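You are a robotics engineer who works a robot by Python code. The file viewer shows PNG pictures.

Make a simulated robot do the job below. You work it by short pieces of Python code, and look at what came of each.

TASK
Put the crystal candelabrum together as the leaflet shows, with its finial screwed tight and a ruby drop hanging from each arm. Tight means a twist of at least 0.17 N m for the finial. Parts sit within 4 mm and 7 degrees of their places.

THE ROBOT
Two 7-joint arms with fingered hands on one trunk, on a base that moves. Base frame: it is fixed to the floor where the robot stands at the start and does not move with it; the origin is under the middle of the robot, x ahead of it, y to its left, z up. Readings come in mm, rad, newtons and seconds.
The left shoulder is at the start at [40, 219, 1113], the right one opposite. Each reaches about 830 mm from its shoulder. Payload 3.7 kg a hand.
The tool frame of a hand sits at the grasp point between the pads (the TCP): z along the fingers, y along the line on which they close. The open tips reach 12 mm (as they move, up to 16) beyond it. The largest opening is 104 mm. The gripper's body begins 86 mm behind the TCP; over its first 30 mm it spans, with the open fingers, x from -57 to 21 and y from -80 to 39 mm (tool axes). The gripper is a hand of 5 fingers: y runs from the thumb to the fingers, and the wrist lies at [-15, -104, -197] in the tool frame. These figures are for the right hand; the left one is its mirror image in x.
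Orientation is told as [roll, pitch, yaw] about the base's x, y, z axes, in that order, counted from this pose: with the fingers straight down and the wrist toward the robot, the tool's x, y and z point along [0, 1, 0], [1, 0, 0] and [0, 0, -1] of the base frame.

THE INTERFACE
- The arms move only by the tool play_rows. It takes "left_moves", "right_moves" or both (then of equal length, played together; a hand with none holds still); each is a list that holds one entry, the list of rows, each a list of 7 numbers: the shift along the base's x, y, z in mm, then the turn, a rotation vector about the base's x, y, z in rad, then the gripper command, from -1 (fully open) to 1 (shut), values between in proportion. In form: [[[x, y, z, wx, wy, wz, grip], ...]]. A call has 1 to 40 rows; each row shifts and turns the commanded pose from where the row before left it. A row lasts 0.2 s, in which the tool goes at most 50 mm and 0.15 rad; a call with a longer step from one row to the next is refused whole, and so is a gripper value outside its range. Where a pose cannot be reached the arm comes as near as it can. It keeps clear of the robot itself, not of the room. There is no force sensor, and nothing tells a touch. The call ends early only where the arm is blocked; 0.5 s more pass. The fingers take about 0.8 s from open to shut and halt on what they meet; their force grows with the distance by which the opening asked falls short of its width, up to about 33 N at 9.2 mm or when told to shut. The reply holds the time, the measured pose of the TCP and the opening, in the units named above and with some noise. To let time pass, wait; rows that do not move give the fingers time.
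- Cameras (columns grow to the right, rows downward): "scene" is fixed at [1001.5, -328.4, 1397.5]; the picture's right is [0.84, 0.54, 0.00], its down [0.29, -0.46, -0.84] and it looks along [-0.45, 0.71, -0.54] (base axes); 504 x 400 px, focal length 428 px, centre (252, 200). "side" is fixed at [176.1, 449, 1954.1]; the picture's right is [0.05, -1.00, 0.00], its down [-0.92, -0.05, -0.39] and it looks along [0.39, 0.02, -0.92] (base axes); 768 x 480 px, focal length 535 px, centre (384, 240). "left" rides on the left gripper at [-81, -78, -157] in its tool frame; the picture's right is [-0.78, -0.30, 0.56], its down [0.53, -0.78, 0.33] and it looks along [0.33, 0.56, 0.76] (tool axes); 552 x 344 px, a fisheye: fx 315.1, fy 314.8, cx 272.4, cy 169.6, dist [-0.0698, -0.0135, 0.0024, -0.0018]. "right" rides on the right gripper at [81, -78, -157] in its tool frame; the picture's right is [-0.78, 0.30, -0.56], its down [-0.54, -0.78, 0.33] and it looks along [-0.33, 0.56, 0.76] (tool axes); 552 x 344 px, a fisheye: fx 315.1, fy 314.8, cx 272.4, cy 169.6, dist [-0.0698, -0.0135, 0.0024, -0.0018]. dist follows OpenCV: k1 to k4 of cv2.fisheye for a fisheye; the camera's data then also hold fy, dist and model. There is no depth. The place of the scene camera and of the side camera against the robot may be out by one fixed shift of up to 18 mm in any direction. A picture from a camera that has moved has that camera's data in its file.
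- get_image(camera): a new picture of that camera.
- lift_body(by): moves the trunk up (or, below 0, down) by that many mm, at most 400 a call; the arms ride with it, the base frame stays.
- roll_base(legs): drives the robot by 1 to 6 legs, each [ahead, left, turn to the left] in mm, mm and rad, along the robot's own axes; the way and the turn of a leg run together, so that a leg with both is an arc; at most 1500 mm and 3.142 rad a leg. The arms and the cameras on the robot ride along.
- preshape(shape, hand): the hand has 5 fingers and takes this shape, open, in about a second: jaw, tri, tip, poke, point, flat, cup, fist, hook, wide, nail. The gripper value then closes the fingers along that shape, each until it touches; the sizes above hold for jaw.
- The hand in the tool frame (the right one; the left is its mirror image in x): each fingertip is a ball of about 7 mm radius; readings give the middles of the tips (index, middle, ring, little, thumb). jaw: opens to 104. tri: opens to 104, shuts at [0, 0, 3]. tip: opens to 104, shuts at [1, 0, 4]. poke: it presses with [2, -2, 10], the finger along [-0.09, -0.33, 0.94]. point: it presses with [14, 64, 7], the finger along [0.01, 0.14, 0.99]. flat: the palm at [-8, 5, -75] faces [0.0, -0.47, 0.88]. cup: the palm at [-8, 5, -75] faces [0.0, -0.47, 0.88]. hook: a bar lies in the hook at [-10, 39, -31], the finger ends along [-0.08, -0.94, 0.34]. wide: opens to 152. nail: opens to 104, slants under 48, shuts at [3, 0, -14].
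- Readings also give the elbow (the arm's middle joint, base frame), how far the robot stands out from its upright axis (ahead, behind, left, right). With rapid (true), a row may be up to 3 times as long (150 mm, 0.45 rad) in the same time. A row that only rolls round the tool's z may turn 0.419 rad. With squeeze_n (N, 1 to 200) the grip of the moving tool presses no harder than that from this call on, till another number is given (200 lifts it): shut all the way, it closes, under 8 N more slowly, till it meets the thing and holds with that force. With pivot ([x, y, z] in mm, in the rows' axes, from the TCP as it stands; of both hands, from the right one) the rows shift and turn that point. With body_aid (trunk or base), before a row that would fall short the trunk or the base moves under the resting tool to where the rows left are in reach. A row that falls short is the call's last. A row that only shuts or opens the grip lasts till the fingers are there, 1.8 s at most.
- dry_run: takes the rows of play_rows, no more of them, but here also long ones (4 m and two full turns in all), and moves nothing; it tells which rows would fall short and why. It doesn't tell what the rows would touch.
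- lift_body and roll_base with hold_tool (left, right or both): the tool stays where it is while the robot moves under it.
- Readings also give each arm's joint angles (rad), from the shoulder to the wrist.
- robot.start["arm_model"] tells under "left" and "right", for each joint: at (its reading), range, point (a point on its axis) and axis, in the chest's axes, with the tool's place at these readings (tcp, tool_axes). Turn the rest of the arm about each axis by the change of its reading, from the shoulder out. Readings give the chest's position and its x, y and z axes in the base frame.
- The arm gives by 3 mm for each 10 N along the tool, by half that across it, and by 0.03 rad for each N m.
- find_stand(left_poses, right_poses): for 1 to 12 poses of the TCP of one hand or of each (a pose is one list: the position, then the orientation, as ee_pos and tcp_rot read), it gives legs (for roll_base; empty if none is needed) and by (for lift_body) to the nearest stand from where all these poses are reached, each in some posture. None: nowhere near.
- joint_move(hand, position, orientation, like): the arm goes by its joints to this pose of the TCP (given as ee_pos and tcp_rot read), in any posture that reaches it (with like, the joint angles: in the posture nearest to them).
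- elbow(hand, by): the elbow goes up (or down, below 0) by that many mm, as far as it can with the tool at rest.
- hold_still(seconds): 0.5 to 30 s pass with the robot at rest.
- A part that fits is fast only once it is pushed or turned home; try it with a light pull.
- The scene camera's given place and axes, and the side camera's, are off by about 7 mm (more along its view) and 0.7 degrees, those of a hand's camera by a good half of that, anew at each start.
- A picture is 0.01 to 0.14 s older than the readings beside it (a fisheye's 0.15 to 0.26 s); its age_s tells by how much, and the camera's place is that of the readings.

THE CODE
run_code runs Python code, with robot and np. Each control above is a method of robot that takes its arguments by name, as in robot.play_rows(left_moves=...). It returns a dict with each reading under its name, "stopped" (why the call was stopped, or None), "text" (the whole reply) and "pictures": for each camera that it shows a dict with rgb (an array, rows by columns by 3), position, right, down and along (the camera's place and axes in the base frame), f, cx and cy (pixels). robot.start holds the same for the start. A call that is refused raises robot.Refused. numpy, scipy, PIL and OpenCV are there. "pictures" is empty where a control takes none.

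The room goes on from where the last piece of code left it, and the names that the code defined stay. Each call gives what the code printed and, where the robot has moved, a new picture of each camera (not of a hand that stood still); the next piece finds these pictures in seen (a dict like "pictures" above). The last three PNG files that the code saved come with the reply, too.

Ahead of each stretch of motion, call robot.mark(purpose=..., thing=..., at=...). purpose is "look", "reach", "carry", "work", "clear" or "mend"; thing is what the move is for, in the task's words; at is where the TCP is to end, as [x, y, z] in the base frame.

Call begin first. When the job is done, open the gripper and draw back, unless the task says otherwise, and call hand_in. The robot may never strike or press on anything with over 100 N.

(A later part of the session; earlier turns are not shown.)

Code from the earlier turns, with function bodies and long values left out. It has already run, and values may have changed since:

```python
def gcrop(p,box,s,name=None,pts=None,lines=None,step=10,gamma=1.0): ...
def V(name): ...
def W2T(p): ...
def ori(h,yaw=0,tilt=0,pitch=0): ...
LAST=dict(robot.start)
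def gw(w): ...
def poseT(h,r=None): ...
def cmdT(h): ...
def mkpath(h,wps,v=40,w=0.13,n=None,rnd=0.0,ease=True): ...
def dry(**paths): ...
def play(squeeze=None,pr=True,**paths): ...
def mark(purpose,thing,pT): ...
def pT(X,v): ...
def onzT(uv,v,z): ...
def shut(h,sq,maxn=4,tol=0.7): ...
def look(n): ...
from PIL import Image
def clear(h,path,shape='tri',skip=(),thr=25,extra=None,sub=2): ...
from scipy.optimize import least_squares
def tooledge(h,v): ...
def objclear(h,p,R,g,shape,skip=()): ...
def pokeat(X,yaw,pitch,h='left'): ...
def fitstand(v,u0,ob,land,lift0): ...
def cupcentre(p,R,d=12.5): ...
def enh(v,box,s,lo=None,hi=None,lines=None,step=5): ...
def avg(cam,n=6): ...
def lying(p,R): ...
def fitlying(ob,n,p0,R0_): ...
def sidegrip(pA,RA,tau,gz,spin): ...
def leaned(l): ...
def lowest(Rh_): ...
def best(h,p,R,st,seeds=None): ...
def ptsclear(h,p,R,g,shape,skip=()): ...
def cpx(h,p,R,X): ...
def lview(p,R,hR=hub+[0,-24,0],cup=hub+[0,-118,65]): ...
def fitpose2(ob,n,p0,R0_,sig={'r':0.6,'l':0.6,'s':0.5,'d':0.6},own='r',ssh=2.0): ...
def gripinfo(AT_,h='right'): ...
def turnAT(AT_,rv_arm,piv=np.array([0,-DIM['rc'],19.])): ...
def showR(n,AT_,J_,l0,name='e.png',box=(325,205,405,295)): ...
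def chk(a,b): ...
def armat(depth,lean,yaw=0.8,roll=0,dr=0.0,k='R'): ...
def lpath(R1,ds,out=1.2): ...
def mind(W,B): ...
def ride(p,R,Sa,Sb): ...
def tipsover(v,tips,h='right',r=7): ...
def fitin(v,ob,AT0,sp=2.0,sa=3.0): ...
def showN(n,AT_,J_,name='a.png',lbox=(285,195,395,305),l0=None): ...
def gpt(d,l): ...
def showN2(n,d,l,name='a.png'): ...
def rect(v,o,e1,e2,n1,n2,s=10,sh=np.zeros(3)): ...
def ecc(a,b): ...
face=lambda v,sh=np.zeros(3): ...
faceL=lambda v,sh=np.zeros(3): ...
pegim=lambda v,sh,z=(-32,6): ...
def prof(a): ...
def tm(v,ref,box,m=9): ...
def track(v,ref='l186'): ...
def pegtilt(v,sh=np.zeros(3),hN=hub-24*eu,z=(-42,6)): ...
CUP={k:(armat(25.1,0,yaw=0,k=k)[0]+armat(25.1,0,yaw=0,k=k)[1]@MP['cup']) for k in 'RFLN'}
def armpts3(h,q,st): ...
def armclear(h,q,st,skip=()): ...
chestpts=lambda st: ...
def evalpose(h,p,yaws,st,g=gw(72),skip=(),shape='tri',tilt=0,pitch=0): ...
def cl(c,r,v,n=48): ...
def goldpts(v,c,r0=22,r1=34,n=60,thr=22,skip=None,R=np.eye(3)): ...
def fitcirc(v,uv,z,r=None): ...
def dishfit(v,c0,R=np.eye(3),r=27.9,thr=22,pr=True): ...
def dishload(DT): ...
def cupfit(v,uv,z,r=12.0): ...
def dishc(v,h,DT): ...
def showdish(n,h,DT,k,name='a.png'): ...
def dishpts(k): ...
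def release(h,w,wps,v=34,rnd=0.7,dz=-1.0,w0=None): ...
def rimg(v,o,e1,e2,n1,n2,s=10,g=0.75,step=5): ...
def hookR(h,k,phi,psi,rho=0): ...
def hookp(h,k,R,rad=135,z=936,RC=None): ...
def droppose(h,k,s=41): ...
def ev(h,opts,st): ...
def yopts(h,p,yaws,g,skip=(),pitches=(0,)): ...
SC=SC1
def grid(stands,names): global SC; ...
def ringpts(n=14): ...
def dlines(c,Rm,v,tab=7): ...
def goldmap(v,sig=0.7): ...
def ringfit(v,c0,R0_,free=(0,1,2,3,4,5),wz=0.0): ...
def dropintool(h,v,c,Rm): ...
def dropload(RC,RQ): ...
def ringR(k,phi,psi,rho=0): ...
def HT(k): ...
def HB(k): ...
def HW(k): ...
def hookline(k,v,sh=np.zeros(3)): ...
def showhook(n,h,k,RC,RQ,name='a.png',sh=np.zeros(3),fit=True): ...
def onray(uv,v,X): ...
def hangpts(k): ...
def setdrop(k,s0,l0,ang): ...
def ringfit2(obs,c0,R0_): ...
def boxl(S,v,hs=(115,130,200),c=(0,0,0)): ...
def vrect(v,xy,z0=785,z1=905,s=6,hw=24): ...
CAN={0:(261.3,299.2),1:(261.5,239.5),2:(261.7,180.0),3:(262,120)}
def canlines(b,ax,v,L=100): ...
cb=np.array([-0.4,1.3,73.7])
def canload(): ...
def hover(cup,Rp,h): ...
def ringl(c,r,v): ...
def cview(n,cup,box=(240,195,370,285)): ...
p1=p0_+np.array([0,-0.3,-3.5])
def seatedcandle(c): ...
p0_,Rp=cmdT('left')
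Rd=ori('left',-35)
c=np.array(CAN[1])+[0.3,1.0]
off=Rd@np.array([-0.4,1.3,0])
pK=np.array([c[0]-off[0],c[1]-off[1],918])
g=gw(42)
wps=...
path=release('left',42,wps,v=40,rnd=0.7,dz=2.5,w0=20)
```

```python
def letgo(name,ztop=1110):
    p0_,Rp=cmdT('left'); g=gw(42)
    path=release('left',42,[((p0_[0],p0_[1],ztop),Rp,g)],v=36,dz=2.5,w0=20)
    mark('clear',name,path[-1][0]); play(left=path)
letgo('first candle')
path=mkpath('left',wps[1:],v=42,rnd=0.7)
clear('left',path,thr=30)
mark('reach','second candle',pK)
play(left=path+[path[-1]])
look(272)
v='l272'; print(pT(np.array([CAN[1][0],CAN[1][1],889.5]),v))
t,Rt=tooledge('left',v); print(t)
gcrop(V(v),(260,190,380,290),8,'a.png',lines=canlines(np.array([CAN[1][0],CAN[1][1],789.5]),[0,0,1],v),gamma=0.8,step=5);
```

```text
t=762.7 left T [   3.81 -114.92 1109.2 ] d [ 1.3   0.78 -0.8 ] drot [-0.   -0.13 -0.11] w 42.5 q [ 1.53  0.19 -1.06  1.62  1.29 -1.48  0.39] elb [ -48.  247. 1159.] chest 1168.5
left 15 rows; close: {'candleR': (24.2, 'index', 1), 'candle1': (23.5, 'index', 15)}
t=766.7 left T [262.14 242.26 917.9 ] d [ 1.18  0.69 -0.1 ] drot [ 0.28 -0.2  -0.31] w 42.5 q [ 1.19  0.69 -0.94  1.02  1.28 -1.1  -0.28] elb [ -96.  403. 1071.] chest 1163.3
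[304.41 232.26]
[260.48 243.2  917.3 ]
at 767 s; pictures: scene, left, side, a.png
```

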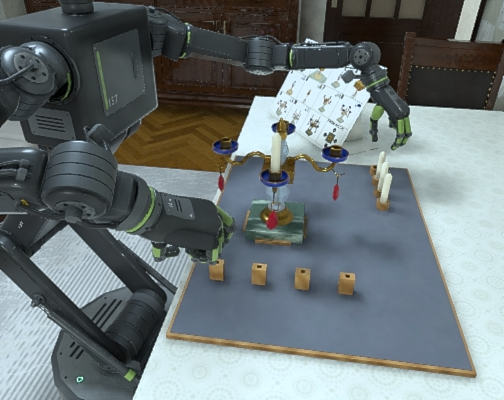

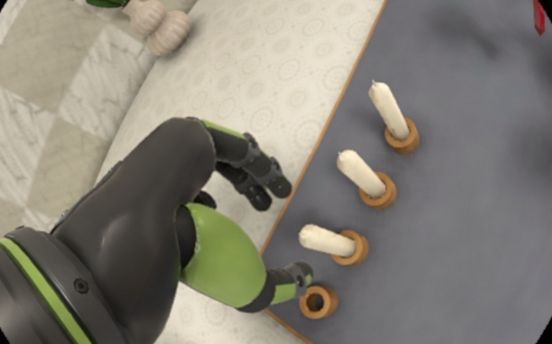

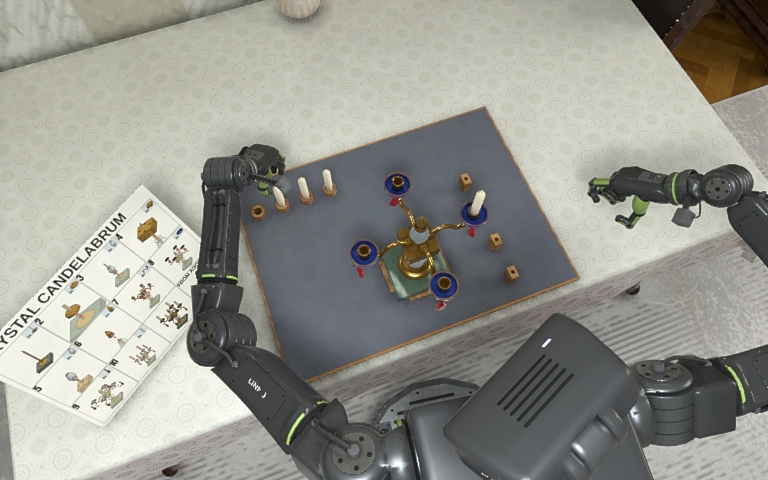

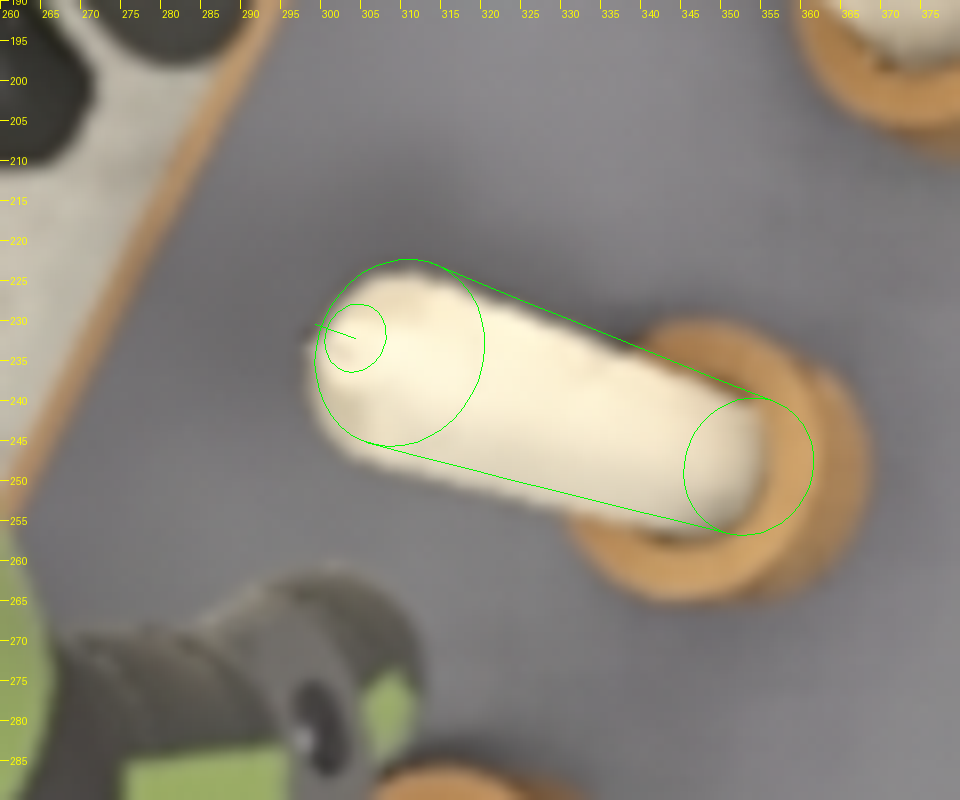

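```python
top=onzT((303.6,234.0),v,889.5); print(top)
p0_,Rd=cmdT('left')
pG=np.r_[(top-Rd@np.array([-0.4,1.3,0])+(p0_-t))[:2],864]; print(pG,p0_)
path=mkpath('left',[(pG,Rd)],v=20)
clear('left',path,thr=30)
mark('reach','second candle',pG)
play(left=path+[path[-1]])
look(273)
v='l273'; t,Rt=tooledge('left',v); b=t+Rt@cb
gcrop(V(v),(230,180,360,290),7,'a.png',lines=canlines(b,-Rt[:,2],v),gamma=0.8,step=5);
```

```text
[261.42 240.83 889.5 ]
[261.07 240.27 864.  ] [260.96 241.57 918.  ]
left 5 rows; close: {'candle1': (12.6, 'thumb', 5), 'candle2': (22.8, 'index', 5)}
t=768.4 left T [261.12 240.75 863.5 ] d [ 0.05  0.48 -0.5 ] drot [ 0.28 -0.2  -0.31] w 42.5 q [ 1.1   0.66 -0.93  0.97  1.27 -1.   -0.33] elb [-101.  395. 1048.] chest 1163.3
at 768 s; pictures: scene, left, side, a.png
```

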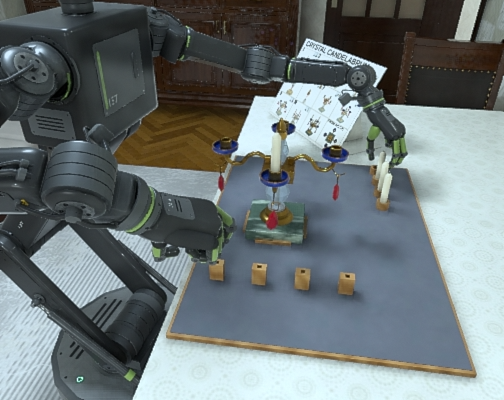

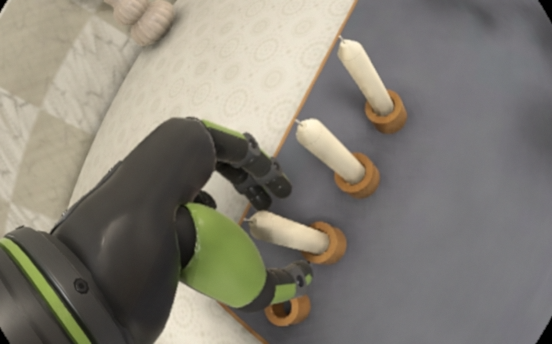

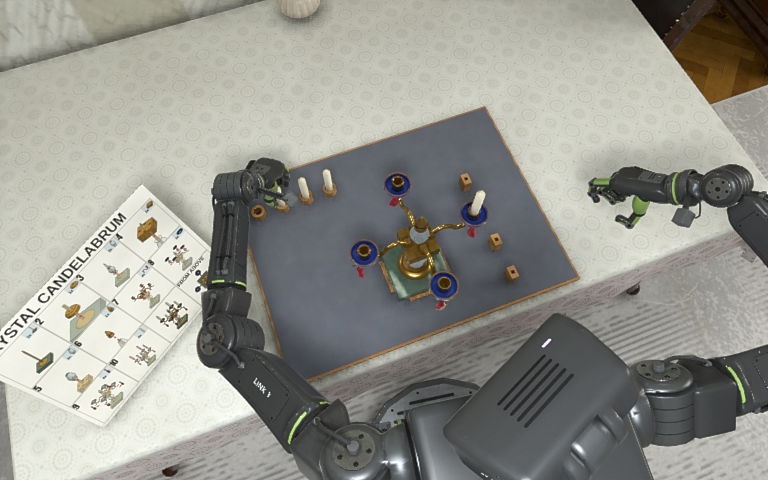

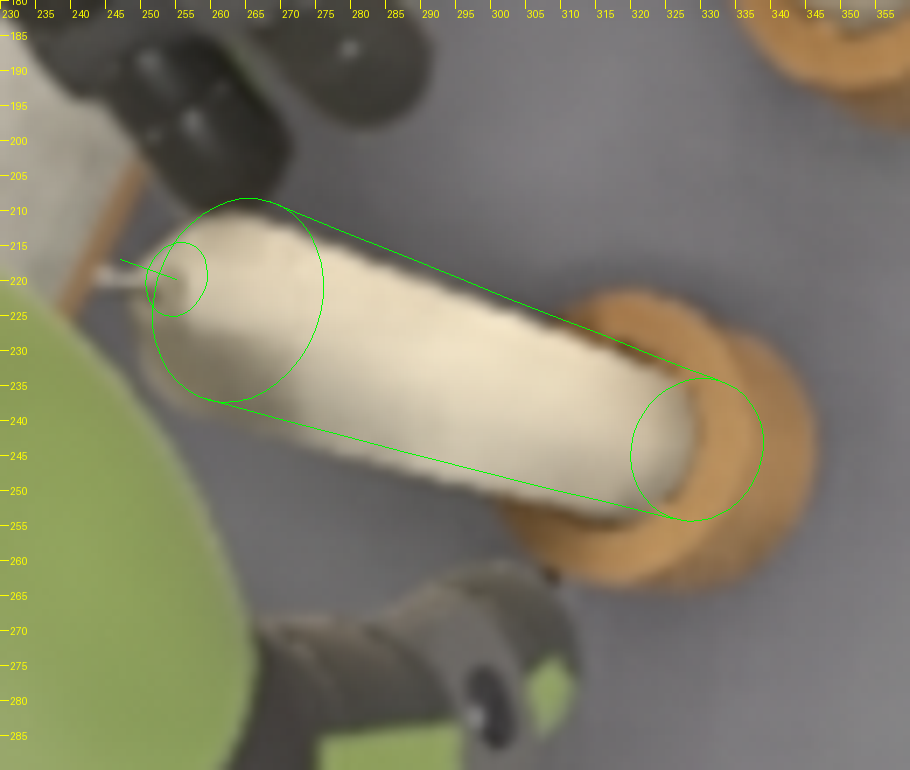

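```python
shut('left',7)
w=LAST['left_grip_width']
if 7<w<12.5:
    SC.pop('candle1',None)
    p0_,Rd=cmdT('left')
    Rp=ori('left',-60); pH=hover(CUP['F'],Rp,8)+np.array([0.6,0.3,0])
    mark('carry','second candle',pH)
    path=mkpath('left',[(p0_+[0,0,40],Rd)],v=14)
    play(left=path+[path[-1]])
    look(274)
    print(LAST['left_grip_width'],LAST['left_fingertips'])
    v='l274'; t,Rt=tooledge('left',v); b=t+Rt@cb
    gcrop(V(v),(230,180,360,290),7,'a.png',lines=canlines(b,-Rt[:,2],v),gamma=0.8,step=5);
```

```text
widths [8.7, 8.7] [[-9.6, 5.7, 4.1], [9.1, 10.3, 5.2], [24.9, -6.2, -63.6], [35.9, -7.3, -69.8], [0.5, -14.5, 3.1]]
t=771.0 left T [261.17 240.62 863.6 ] d [ 0.1   0.35 -0.4 ] drot [ 0.28 -0.2  -0.31] w 8.7 q [ 1.1   0.66 -0.93  0.97  1.27 -1.   -0.33] elb [-101.  395. 1048.] chest 1163.3
t=772.3 left T [261.4  241.61 904.2 ] d [0.33 1.34 0.2 ] drot [ 0.28 -0.2  -0.31] w 7.6 q [ 1.16  0.68 -0.92  1.02  1.26 -1.08 -0.29] elb [ -98.  400. 1065.] chest 1163.3
7.6 [[-8.9, 5.0, 4.9], [9.1, 10.3, 5.2], [25.0, -5.0, -65.0], [37.8, -5.4, -69.3], [0.5, -14.5, 3.1]]
at 772 s; pictures: scene, left, side, a.png
```

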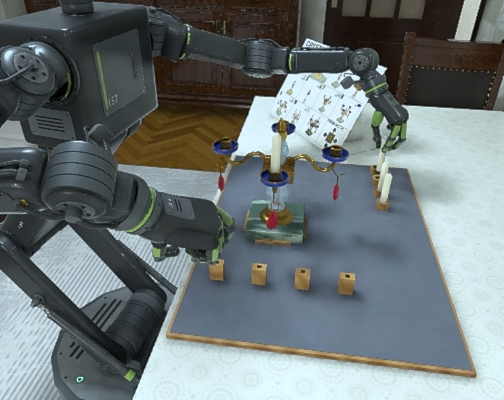

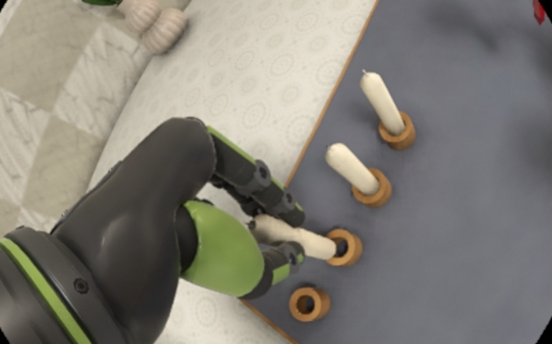

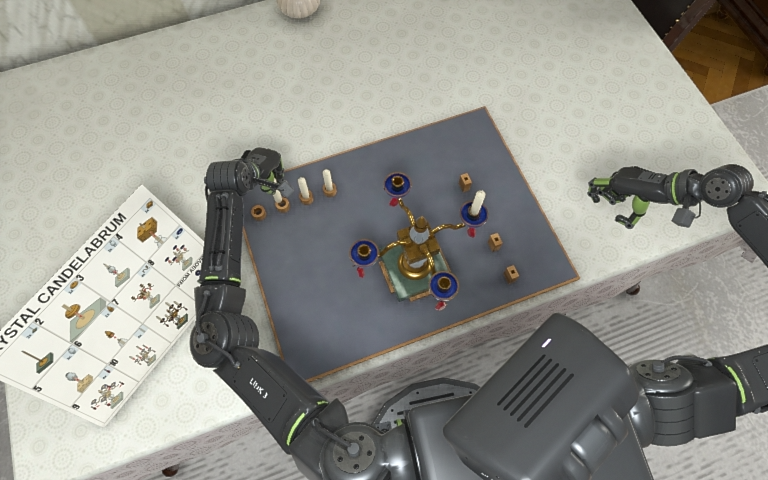

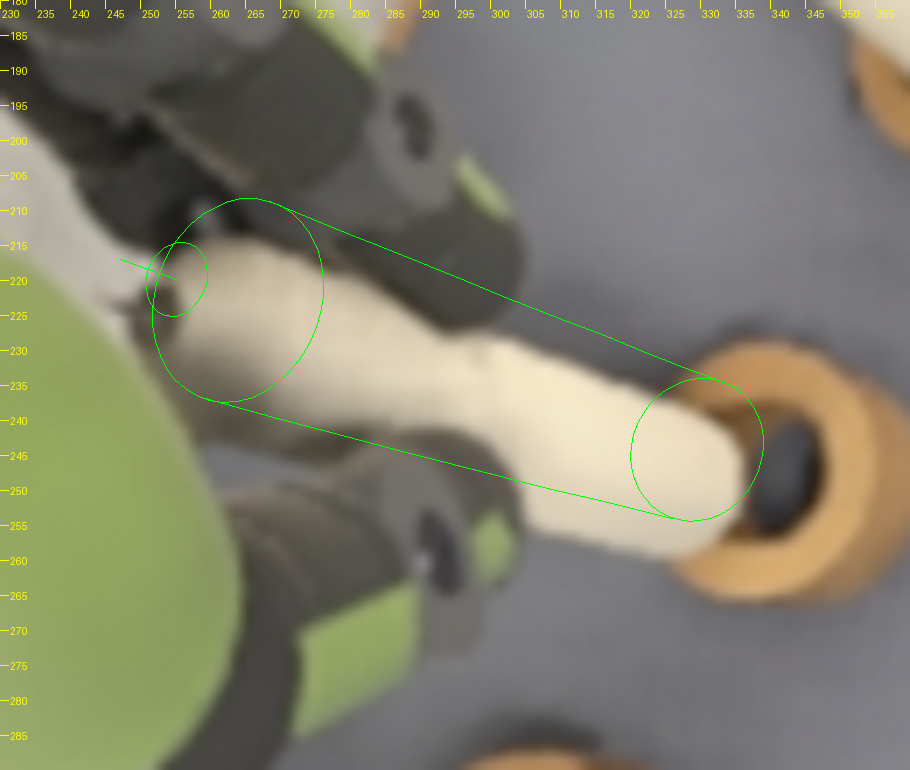

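```python
v='l274'
def inhand(v,pb,pt,zb=73.7):
    t,Rt=tooledge('left',v); C=W2T(V(v)['position']); out=[]
    for uv,z in ((pb,zb),(pt,zb-100)):
        X=onzT(uv,v,t[2]-z); out.append(Rt.T@(X-t))
    return out
bb,tp=inhand(v,(326.3,249.3),(251.8,224.8)); print(bb,tp)
t,Rt=tooledge('left',v); b=t+Rt@bb; ax=Rt@(tp-bb); ax/=np.linalg.norm(ax)
gcrop(V(v),(230,180,360,290),7,'a.png',lines=canlines(b,ax,v),gamma=0.8,step=5);
ps=pT(b,'s274'); ps2=pT(b,'d274')
a1=gcrop(V('s274'),(int(ps[0])-25,int(ps[1])-45,int(ps[0])+25,int(ps[1])+15),12,None,lines=canlines(b,ax,'s274')[3:],gamma=1.3)
a2=gcrop(V('d274'),(int(ps2[0])-25,int(ps2[1])-45,int(ps2[0])+25,int(ps2[1])+15),12,None,lines=canlines(b,ax,'d274')[3:])
im=Image.new('RGB',(a1.width+a2.width,max(a1.height,a2.height))); im.paste(a1,(0,0)); im.paste(a2,(a1.width,0)); im.save('b.png')
```

```text
[ 3.79 -1.24 73.72] [  2.63  -0.21 -26.29]
at 772 s; pictures: a.png, b.png
```

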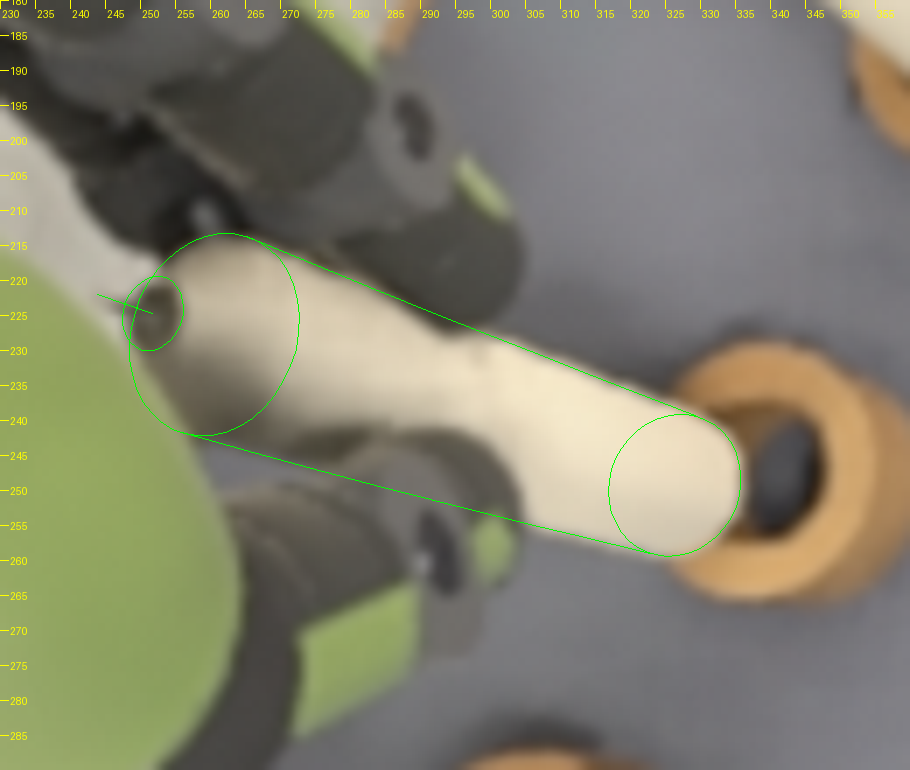

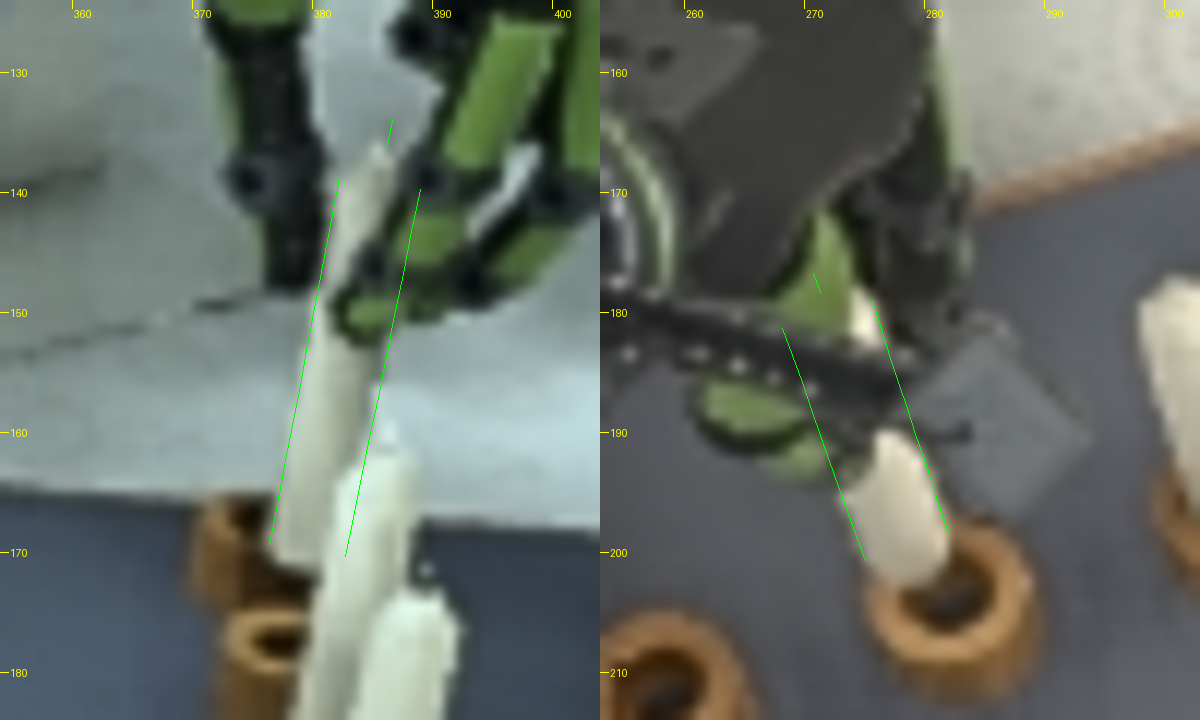

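```python
cb=np.array([3.6,-1.2,73.7])
Rp=ori('left',-60); pH=hover(CUP['F'],Rp,7)+np.array([1.0,0,0])
p0_,Rd=cmdT('left')
path=mkpath('left',[((p0_[0],p0_[1],990),Rd),((225,150,1085),ori('left',-45)),((pH[0]+20,pH[1]+35,1112),ori('left',-58)),((pH[0],pH[1],1104),Rp),(pH,Rp)],v=38,rnd=0.7)
clear('left',path,extra=canload(),thr=40)
print([objclear('left',hover(CUP['F'],Rp,-24),Rp,g_,'tri') for g_ in (gw(17),gw(42))])
txt=dry(left=path); print(txt[:60])
if 'every row' in txt:
    mark('carry','second candle',pH)
    play(left=path+[path[-1]])
    look(275)
    print(LAST['left_grip_width'],LAST['left_fingertips'])
    def hview(n,cup):
        v='l%d'%n
        t,Rt=tooledge('left',v); b=t+Rt@cb; print('tcp',t,'bottom',b)
        a1=gcrop(V(v),(295,212,370,287),11,None,gamma=0.7,step=5)
        ps=pT(cup,'s%d'%n); bx=(int(ps[0])-17,int(ps[1])-22,int(ps[0])+17,int(ps[1])+15)
        a2=gcrop(V('s%d'%n),bx,22,None,gamma=0.8,step=5)
        im=Image.new('RGB',(a1.width+a2.width,max(a1.height,a2.height))); im.paste(a1,(0,0)); im.paste(a2,(a1.width,0)); im.save('a.png')
        ps=pT(cup,'d%d'%n); bx=(int(ps[0])-17,int(ps[1])-20,int(ps[0])+17,int(ps[1])+15)
        gcrop(V('d%d'%n),bx,20,'b.png',gamma=0.7,step=5)
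        return t,Rt,b
    t,Rt,b=hview(275,CUP['F'])
```

```text
left 14 rows; close: {'armF': (7.9, 'load', 14), 'candle2': (36.8, 'index', 1), 'dishF': (27.8, 'load', 14)}
[(39.1, 'middle', 'armF'), (42.6, 'middle', 'armF')]
every row is in reach
left fingertips at the last pose, as n
t=776.1 left T [ 118.33   -1.94 1083.3 ] d [ 0.61  0.1  -0.48] drot [-0.09  0.28  0.16] w 6.9 q [ 1.46  0.42 -0.98  1.45  1.34 -1.45  0.06] elb [ -52.  319. 1131.] chest 1160.3
6.9 [[-8.1, 5.6, 4.1], [9.1, 10.3, 5.2], [25.3, -4.6, -65.8], [37.8, -5.4, -69.3], [1.0, -14.7, 2.7]]
tcp [ 117.93   -0.54 1081.63] bottom [ 120.17    2.19 1007.91]
at 776 s; pictures: scene, left, side, a.png, b.png
```

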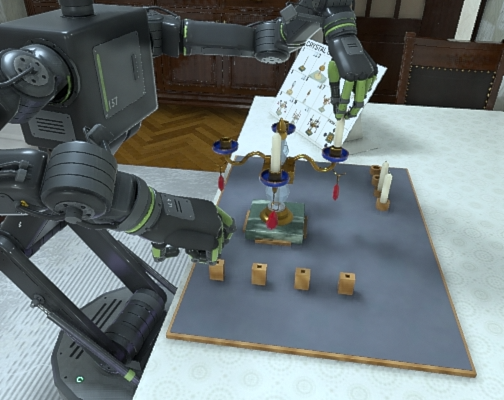

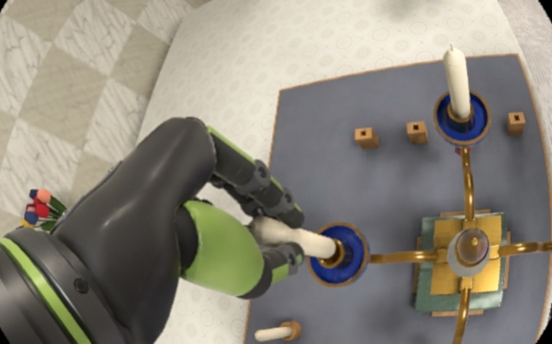

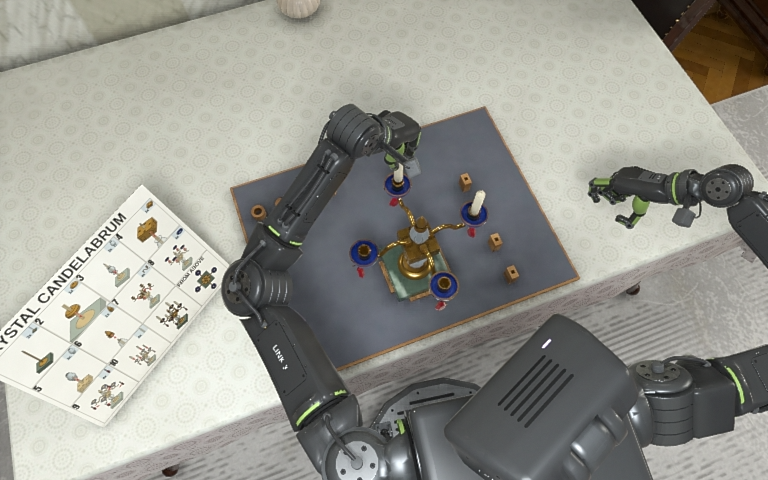

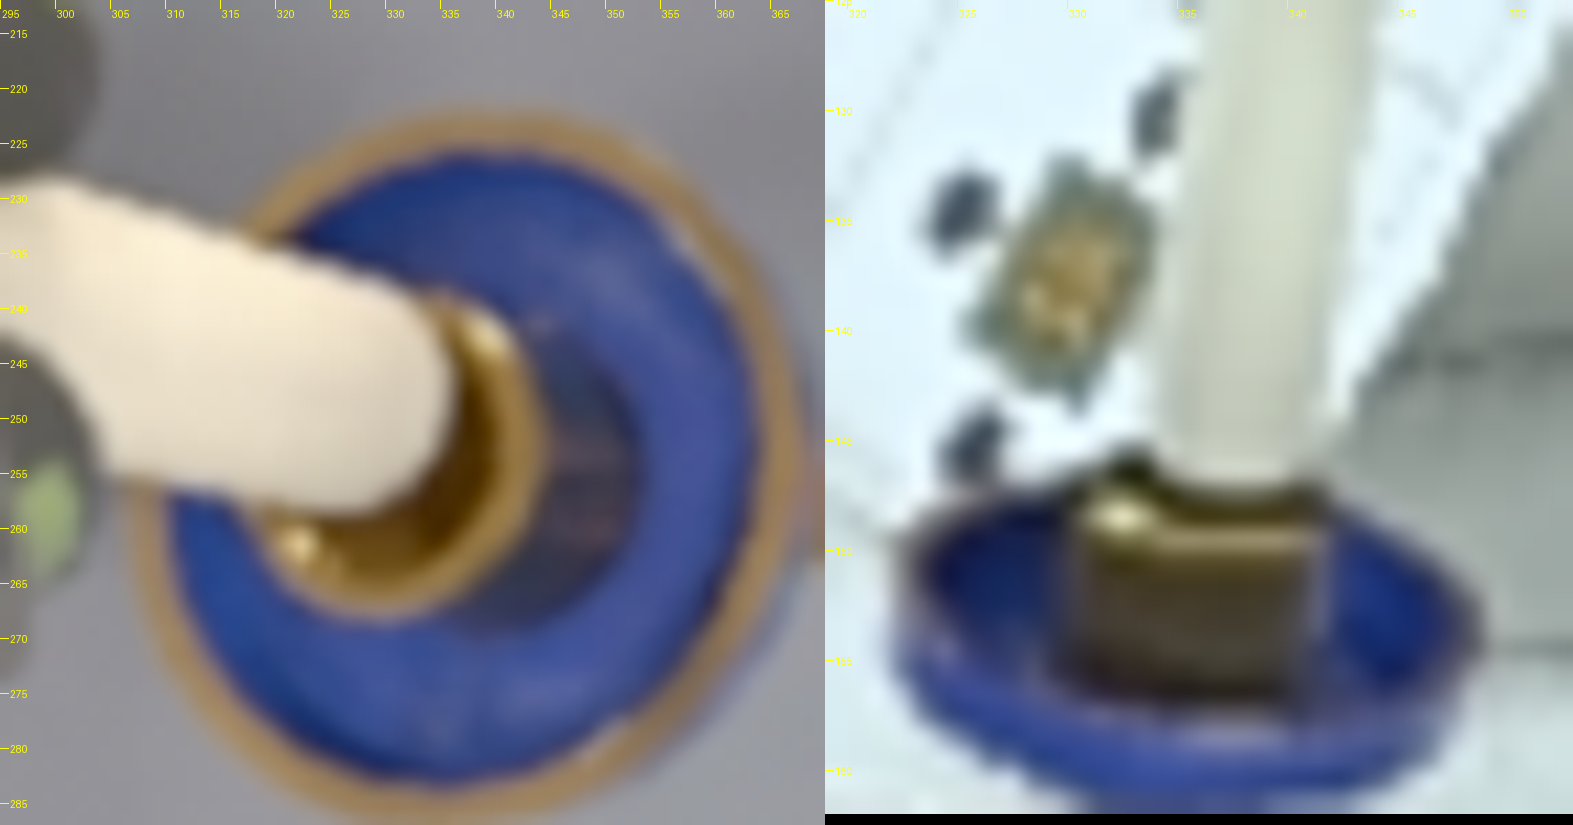

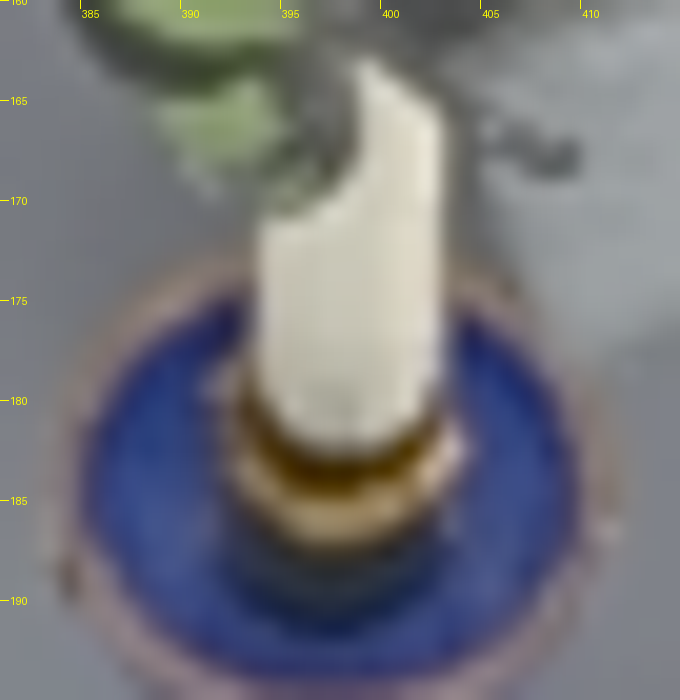

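```python
v='l275'
cu=cupfit(v,[(335,238.2),(340,241),(343.5,246.5),(344.7,252.5),(343,259),(339,264.5),(334,267.5),(329,268.2),(323,266),(319,262)],1002,r=12.4)
cbm=cupfit(v,[(331,238.5),(335,242.5),(336.5,247.5),(335.3,253),(332,256.8),(327,258.8)],b[2]+0.5,r=8.5)
print(cu-cbm)
for vv,pc,pb_ in (('s275',(336.0,147.6),(337.9,145.2)),('d275',(397.7,181.2),(398.3,178.6))):
    print(vv,onzT(pc,vv,1003)-onzT(pb_,vv,1008.5), onzT(pc,vv,1003))
gcrop(V(v),(230,180,360,290),7,'a.png',lines=canlines(b,-Rt[:,2],v),gamma=0.8,step=5);
```

```text
cup [118.52   5.04] res 0.13
cup [119.56   1.68] res 0.08
[-1.04  3.37 -6.41]
s275 [-3.27 -0.49 -5.5 ] [ 118.54   -0.34 1003.  ]
d275 [-2.35  2.07 -5.5 ] [ 119.14    2.83 1003.  ]
at 776 s; pictures: a.png
```

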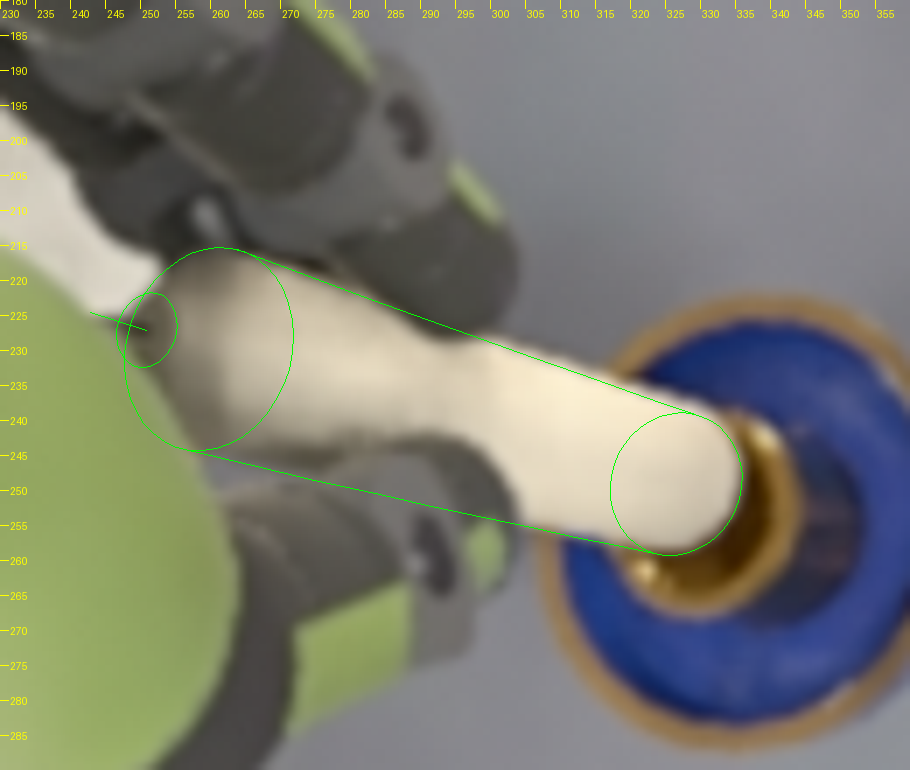

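```python
def joint_off(obs,cupX):
    # obs: list of (view, cup_px, bottom_px, weight); returns bottom - cup (3D)
    def f(x):
        r=[]
        for vv,pc,pb_,w in obs:
            r+=list(w*((np.array(pT(cupX+x,vv))-np.array(pT(cupX,vv)))-(np.array(pb_)-np.array(pc))))
        return np.array(r)
    s=least_squares(f,[0,0,6]); return s.x.round(2),s.fun.round(2)
x,r=joint_off([('l275',pT(cu,v),pT(cbm,v),1.5),('s275',(336.0,147.6),(337.9,145.2),1),('d275',(397.7,181.2),(398.3,178.6),1)],CUP['F']); print(x,r)
```

```text
[ 1.29 -3.19  6.22] [-0.35  0.17 -0.88  0.38  0.71  0.08]
at 776 s; pictures: none, as the robot has not moved
```

```python
p0_,Rp=cmdT('left')
p1=p0_+np.array([-1.4,2.7,0])
path=mkpath('left',[(p1+[0,0,-3],Rp)],n=2)
play(left=path+[path[-1]])
look(276)
t,Rt,b=hview(276,CUP['F'])
```

```text
t=776.9 left T [ 117.63    0.37 1079.8 ] d [ 1.31 -0.29 -0.98] drot [-0.09  0.28  0.16] w 7.1 q [ 1.45  0.43 -0.98  1.46  1.34 -1.45  0.06] elb [ -55.  324. 1126.] chest 1160.3
tcp [ 116.33    1.87 1080.15] bottom [ 118.64    4.59 1006.44]
at 777 s; pictures: scene, side, a.png, b.png
```

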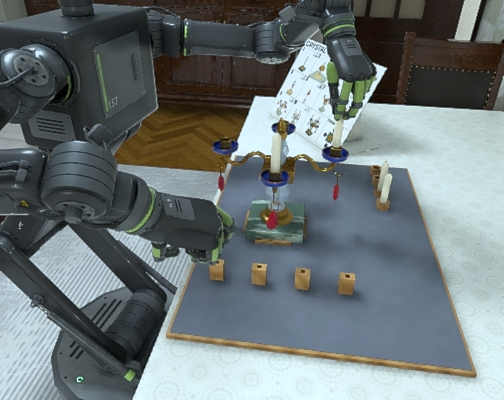

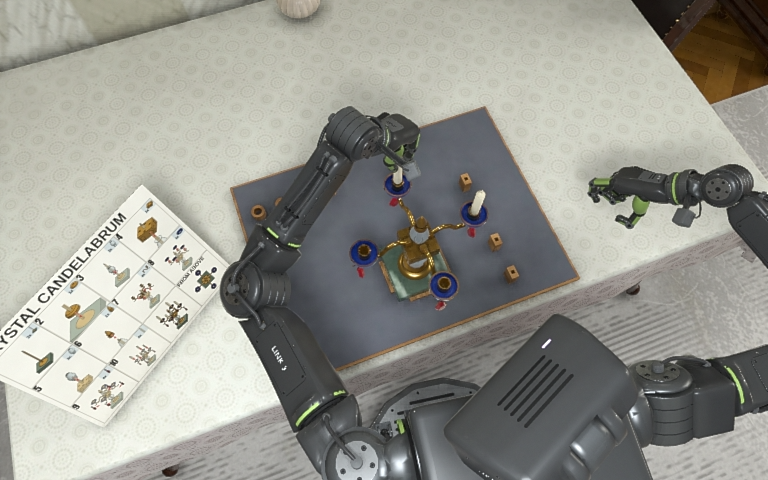

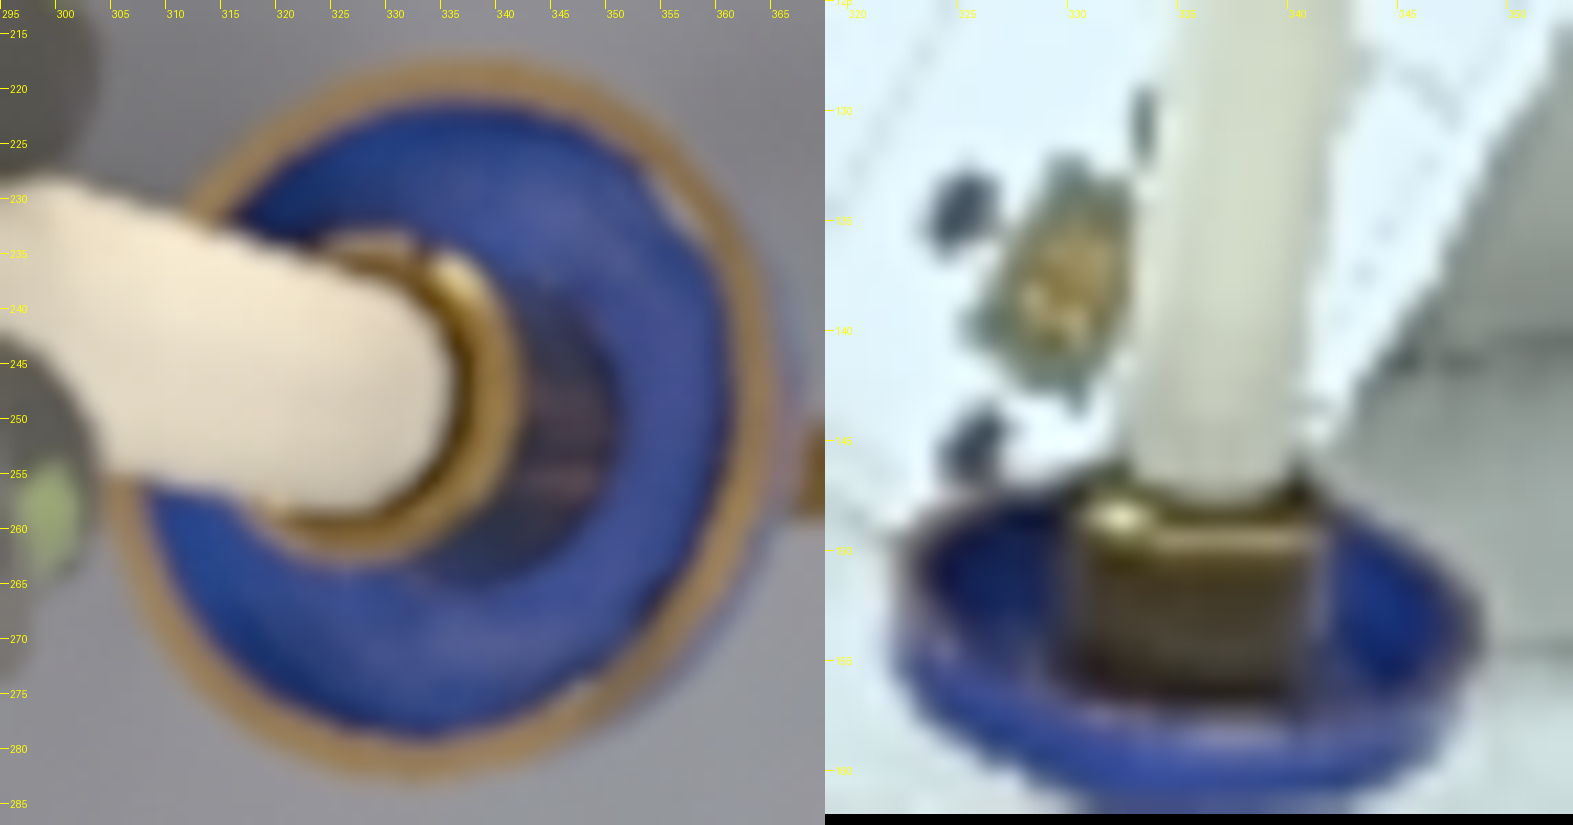

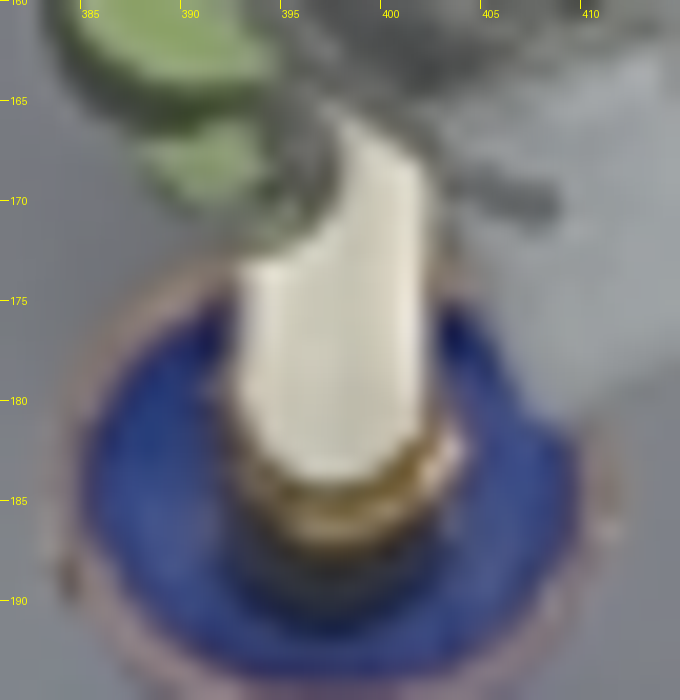

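```python
p0_,Rp=cmdT('left')
p1=p0_+np.array([0.0,-0.4,0])
path=mkpath('left',[(np.r_[p1[:2],1067],Rp)],v=4)
play(left=path)
d=poseT('left')[0]-cmdT('left')[0]
if d[2]<2.0:
    path=mkpath('left',[(np.r_[p1[:2],1052.0],Rp)],v=4.5)
    play(left=path+[path[-1]])
look(277)
print(LAST['left_grip_width'],LAST['left_fingertips'])
cview(277,CUP['F']);
```

```text
t=778.3 left T [ 116.8     1.19 1066.6 ] d [ 0.47  0.93 -0.4 ] drot [-0.04  0.18  0.16] w 8.2 q [ 1.42  0.44 -1.    1.49  1.33 -1.42  0.07] elb [ -53.  326. 1122.] chest 1163.8
t=779.8 left T [ 115.47    0.7  1054.4 ] d [-0.85  0.43  2.4 ] drot [-0.14  0.12  0.16] w 8.5 q [ 1.39  0.45 -1.    1.5   1.32 -1.4   0.07] elb [ -58.  330. 1116.] chest 1163.9
8.5 [[-9.4, 5.4, 3.5], [8.4, 9.2, 3.2], [25.3, -4.6, -65.8], [37.8, -5.4, -69.3], [1.0, -14.7, 2.7]]
tcp [ 115.      1.79 1052.88] bottom [117.38   4.39 979.17]
at 780 s; pictures: scene, left, side, a.png
```

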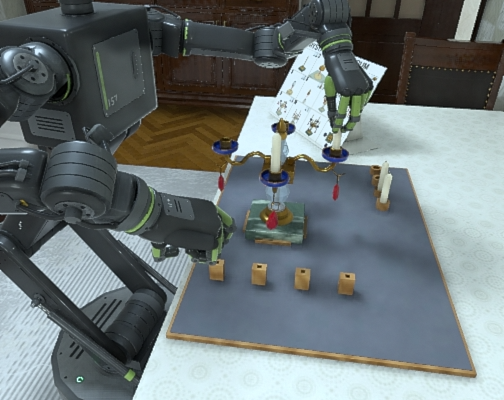

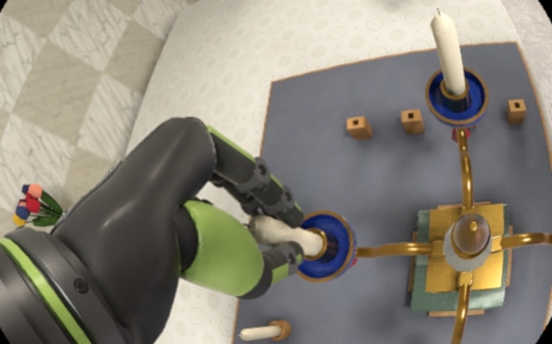

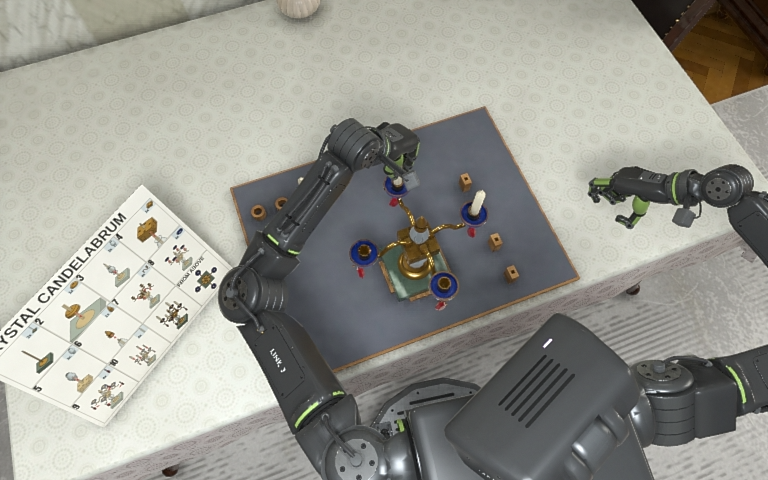

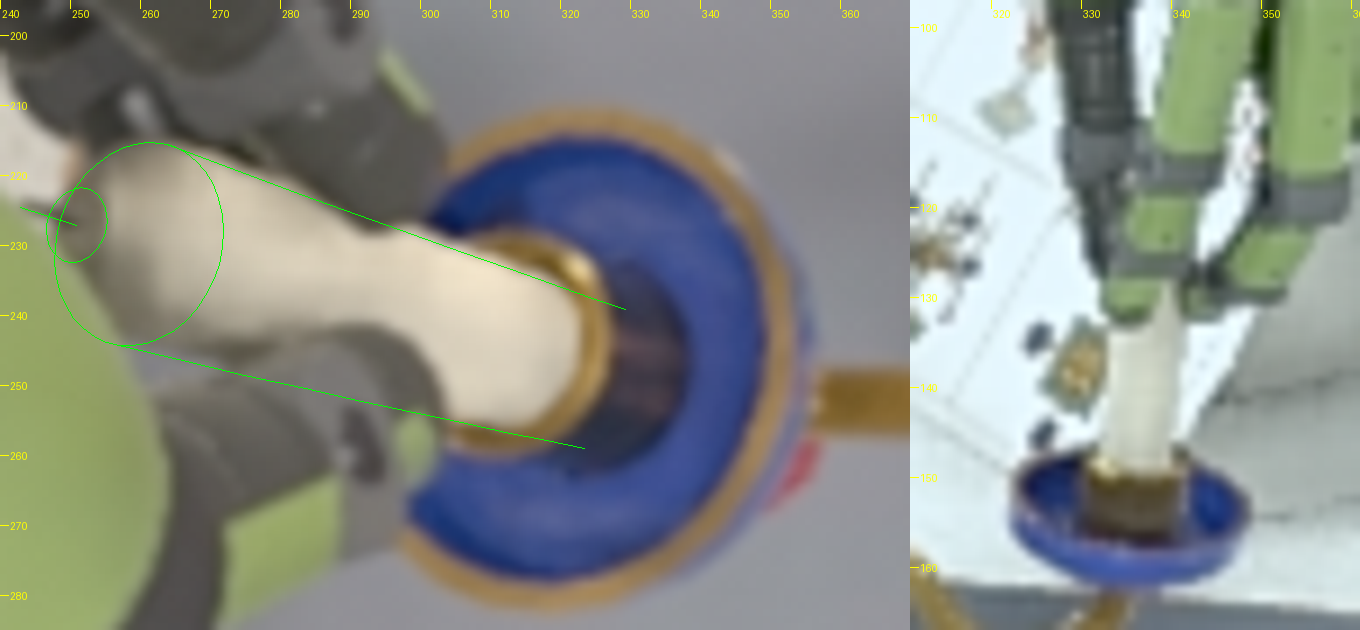

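```python
SC['candleF']=seatedcandle(CUP['F'])
letgo('second candle')
Rd=ori('left',-35); c=np.array(CAN[2])+[0.0,1.0]
off=Rd@np.array([-1.5,1.3,0])
pK=np.array([c[0]-off[0],c[1]-off[1],918]); g=gw(42)
path=mkpath('left',[((165,55,1112),ori('left',-52),g),((pK[0]-10,pK[1]-12,1000),ori('left',-38),g),((pK[0],pK[1],955),Rd,g),(pK,Rd,g)],v=40,rnd=0.7)
clear('left',path,thr=30)
txt=dry(left=path); print(txt[:40])
if 'every row' in txt:
    mark('reach','third candle',pK)
    play(left=path+[path[-1]])
    look(278)
    v='l278'; print(pT(np.array([CAN[2][0],CAN[2][1],889.5]),v))
    t,Rt=tooledge('left',v); print(t)
    gcrop(V(v),(260,190,380,290),8,'a.png',lines=canlines(np.array([CAN[2][0],CAN[2][1],789.5]),[0,0,1],v),gamma=0.8,step=5);
```

```text
t=782.0 left T [ 114.39    0.75 1109.6 ] d [-1.93  0.49 -0.4 ] drot [-0.09  0.28  0.16] w 42.4 q [ 1.5   0.41 -0.96  1.43  1.37 -1.49  0.06] elb [ -53.  313. 1143.] chest 1163.8
left 11 rows; close: {'candle2': (23.6, 'index', 11), 'candleF': (21.4, 'index', 2)}
every row is in reach
left fingertips at
t=784.7 left T [260.81 184.58 918.  ] d [-0.68  1.61  0.  ] drot [ 0.13 -0.02 -0.14] w 42.4 q [ 1.22  0.6  -0.98  1.05  1.21 -1.1  -0.14] elb [ -83.  375. 1067.] chest 1159.8
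[304.49 231.85]
[260.4  183.99 917.77]
at 785 s; pictures: scene, left, side, a.png
```

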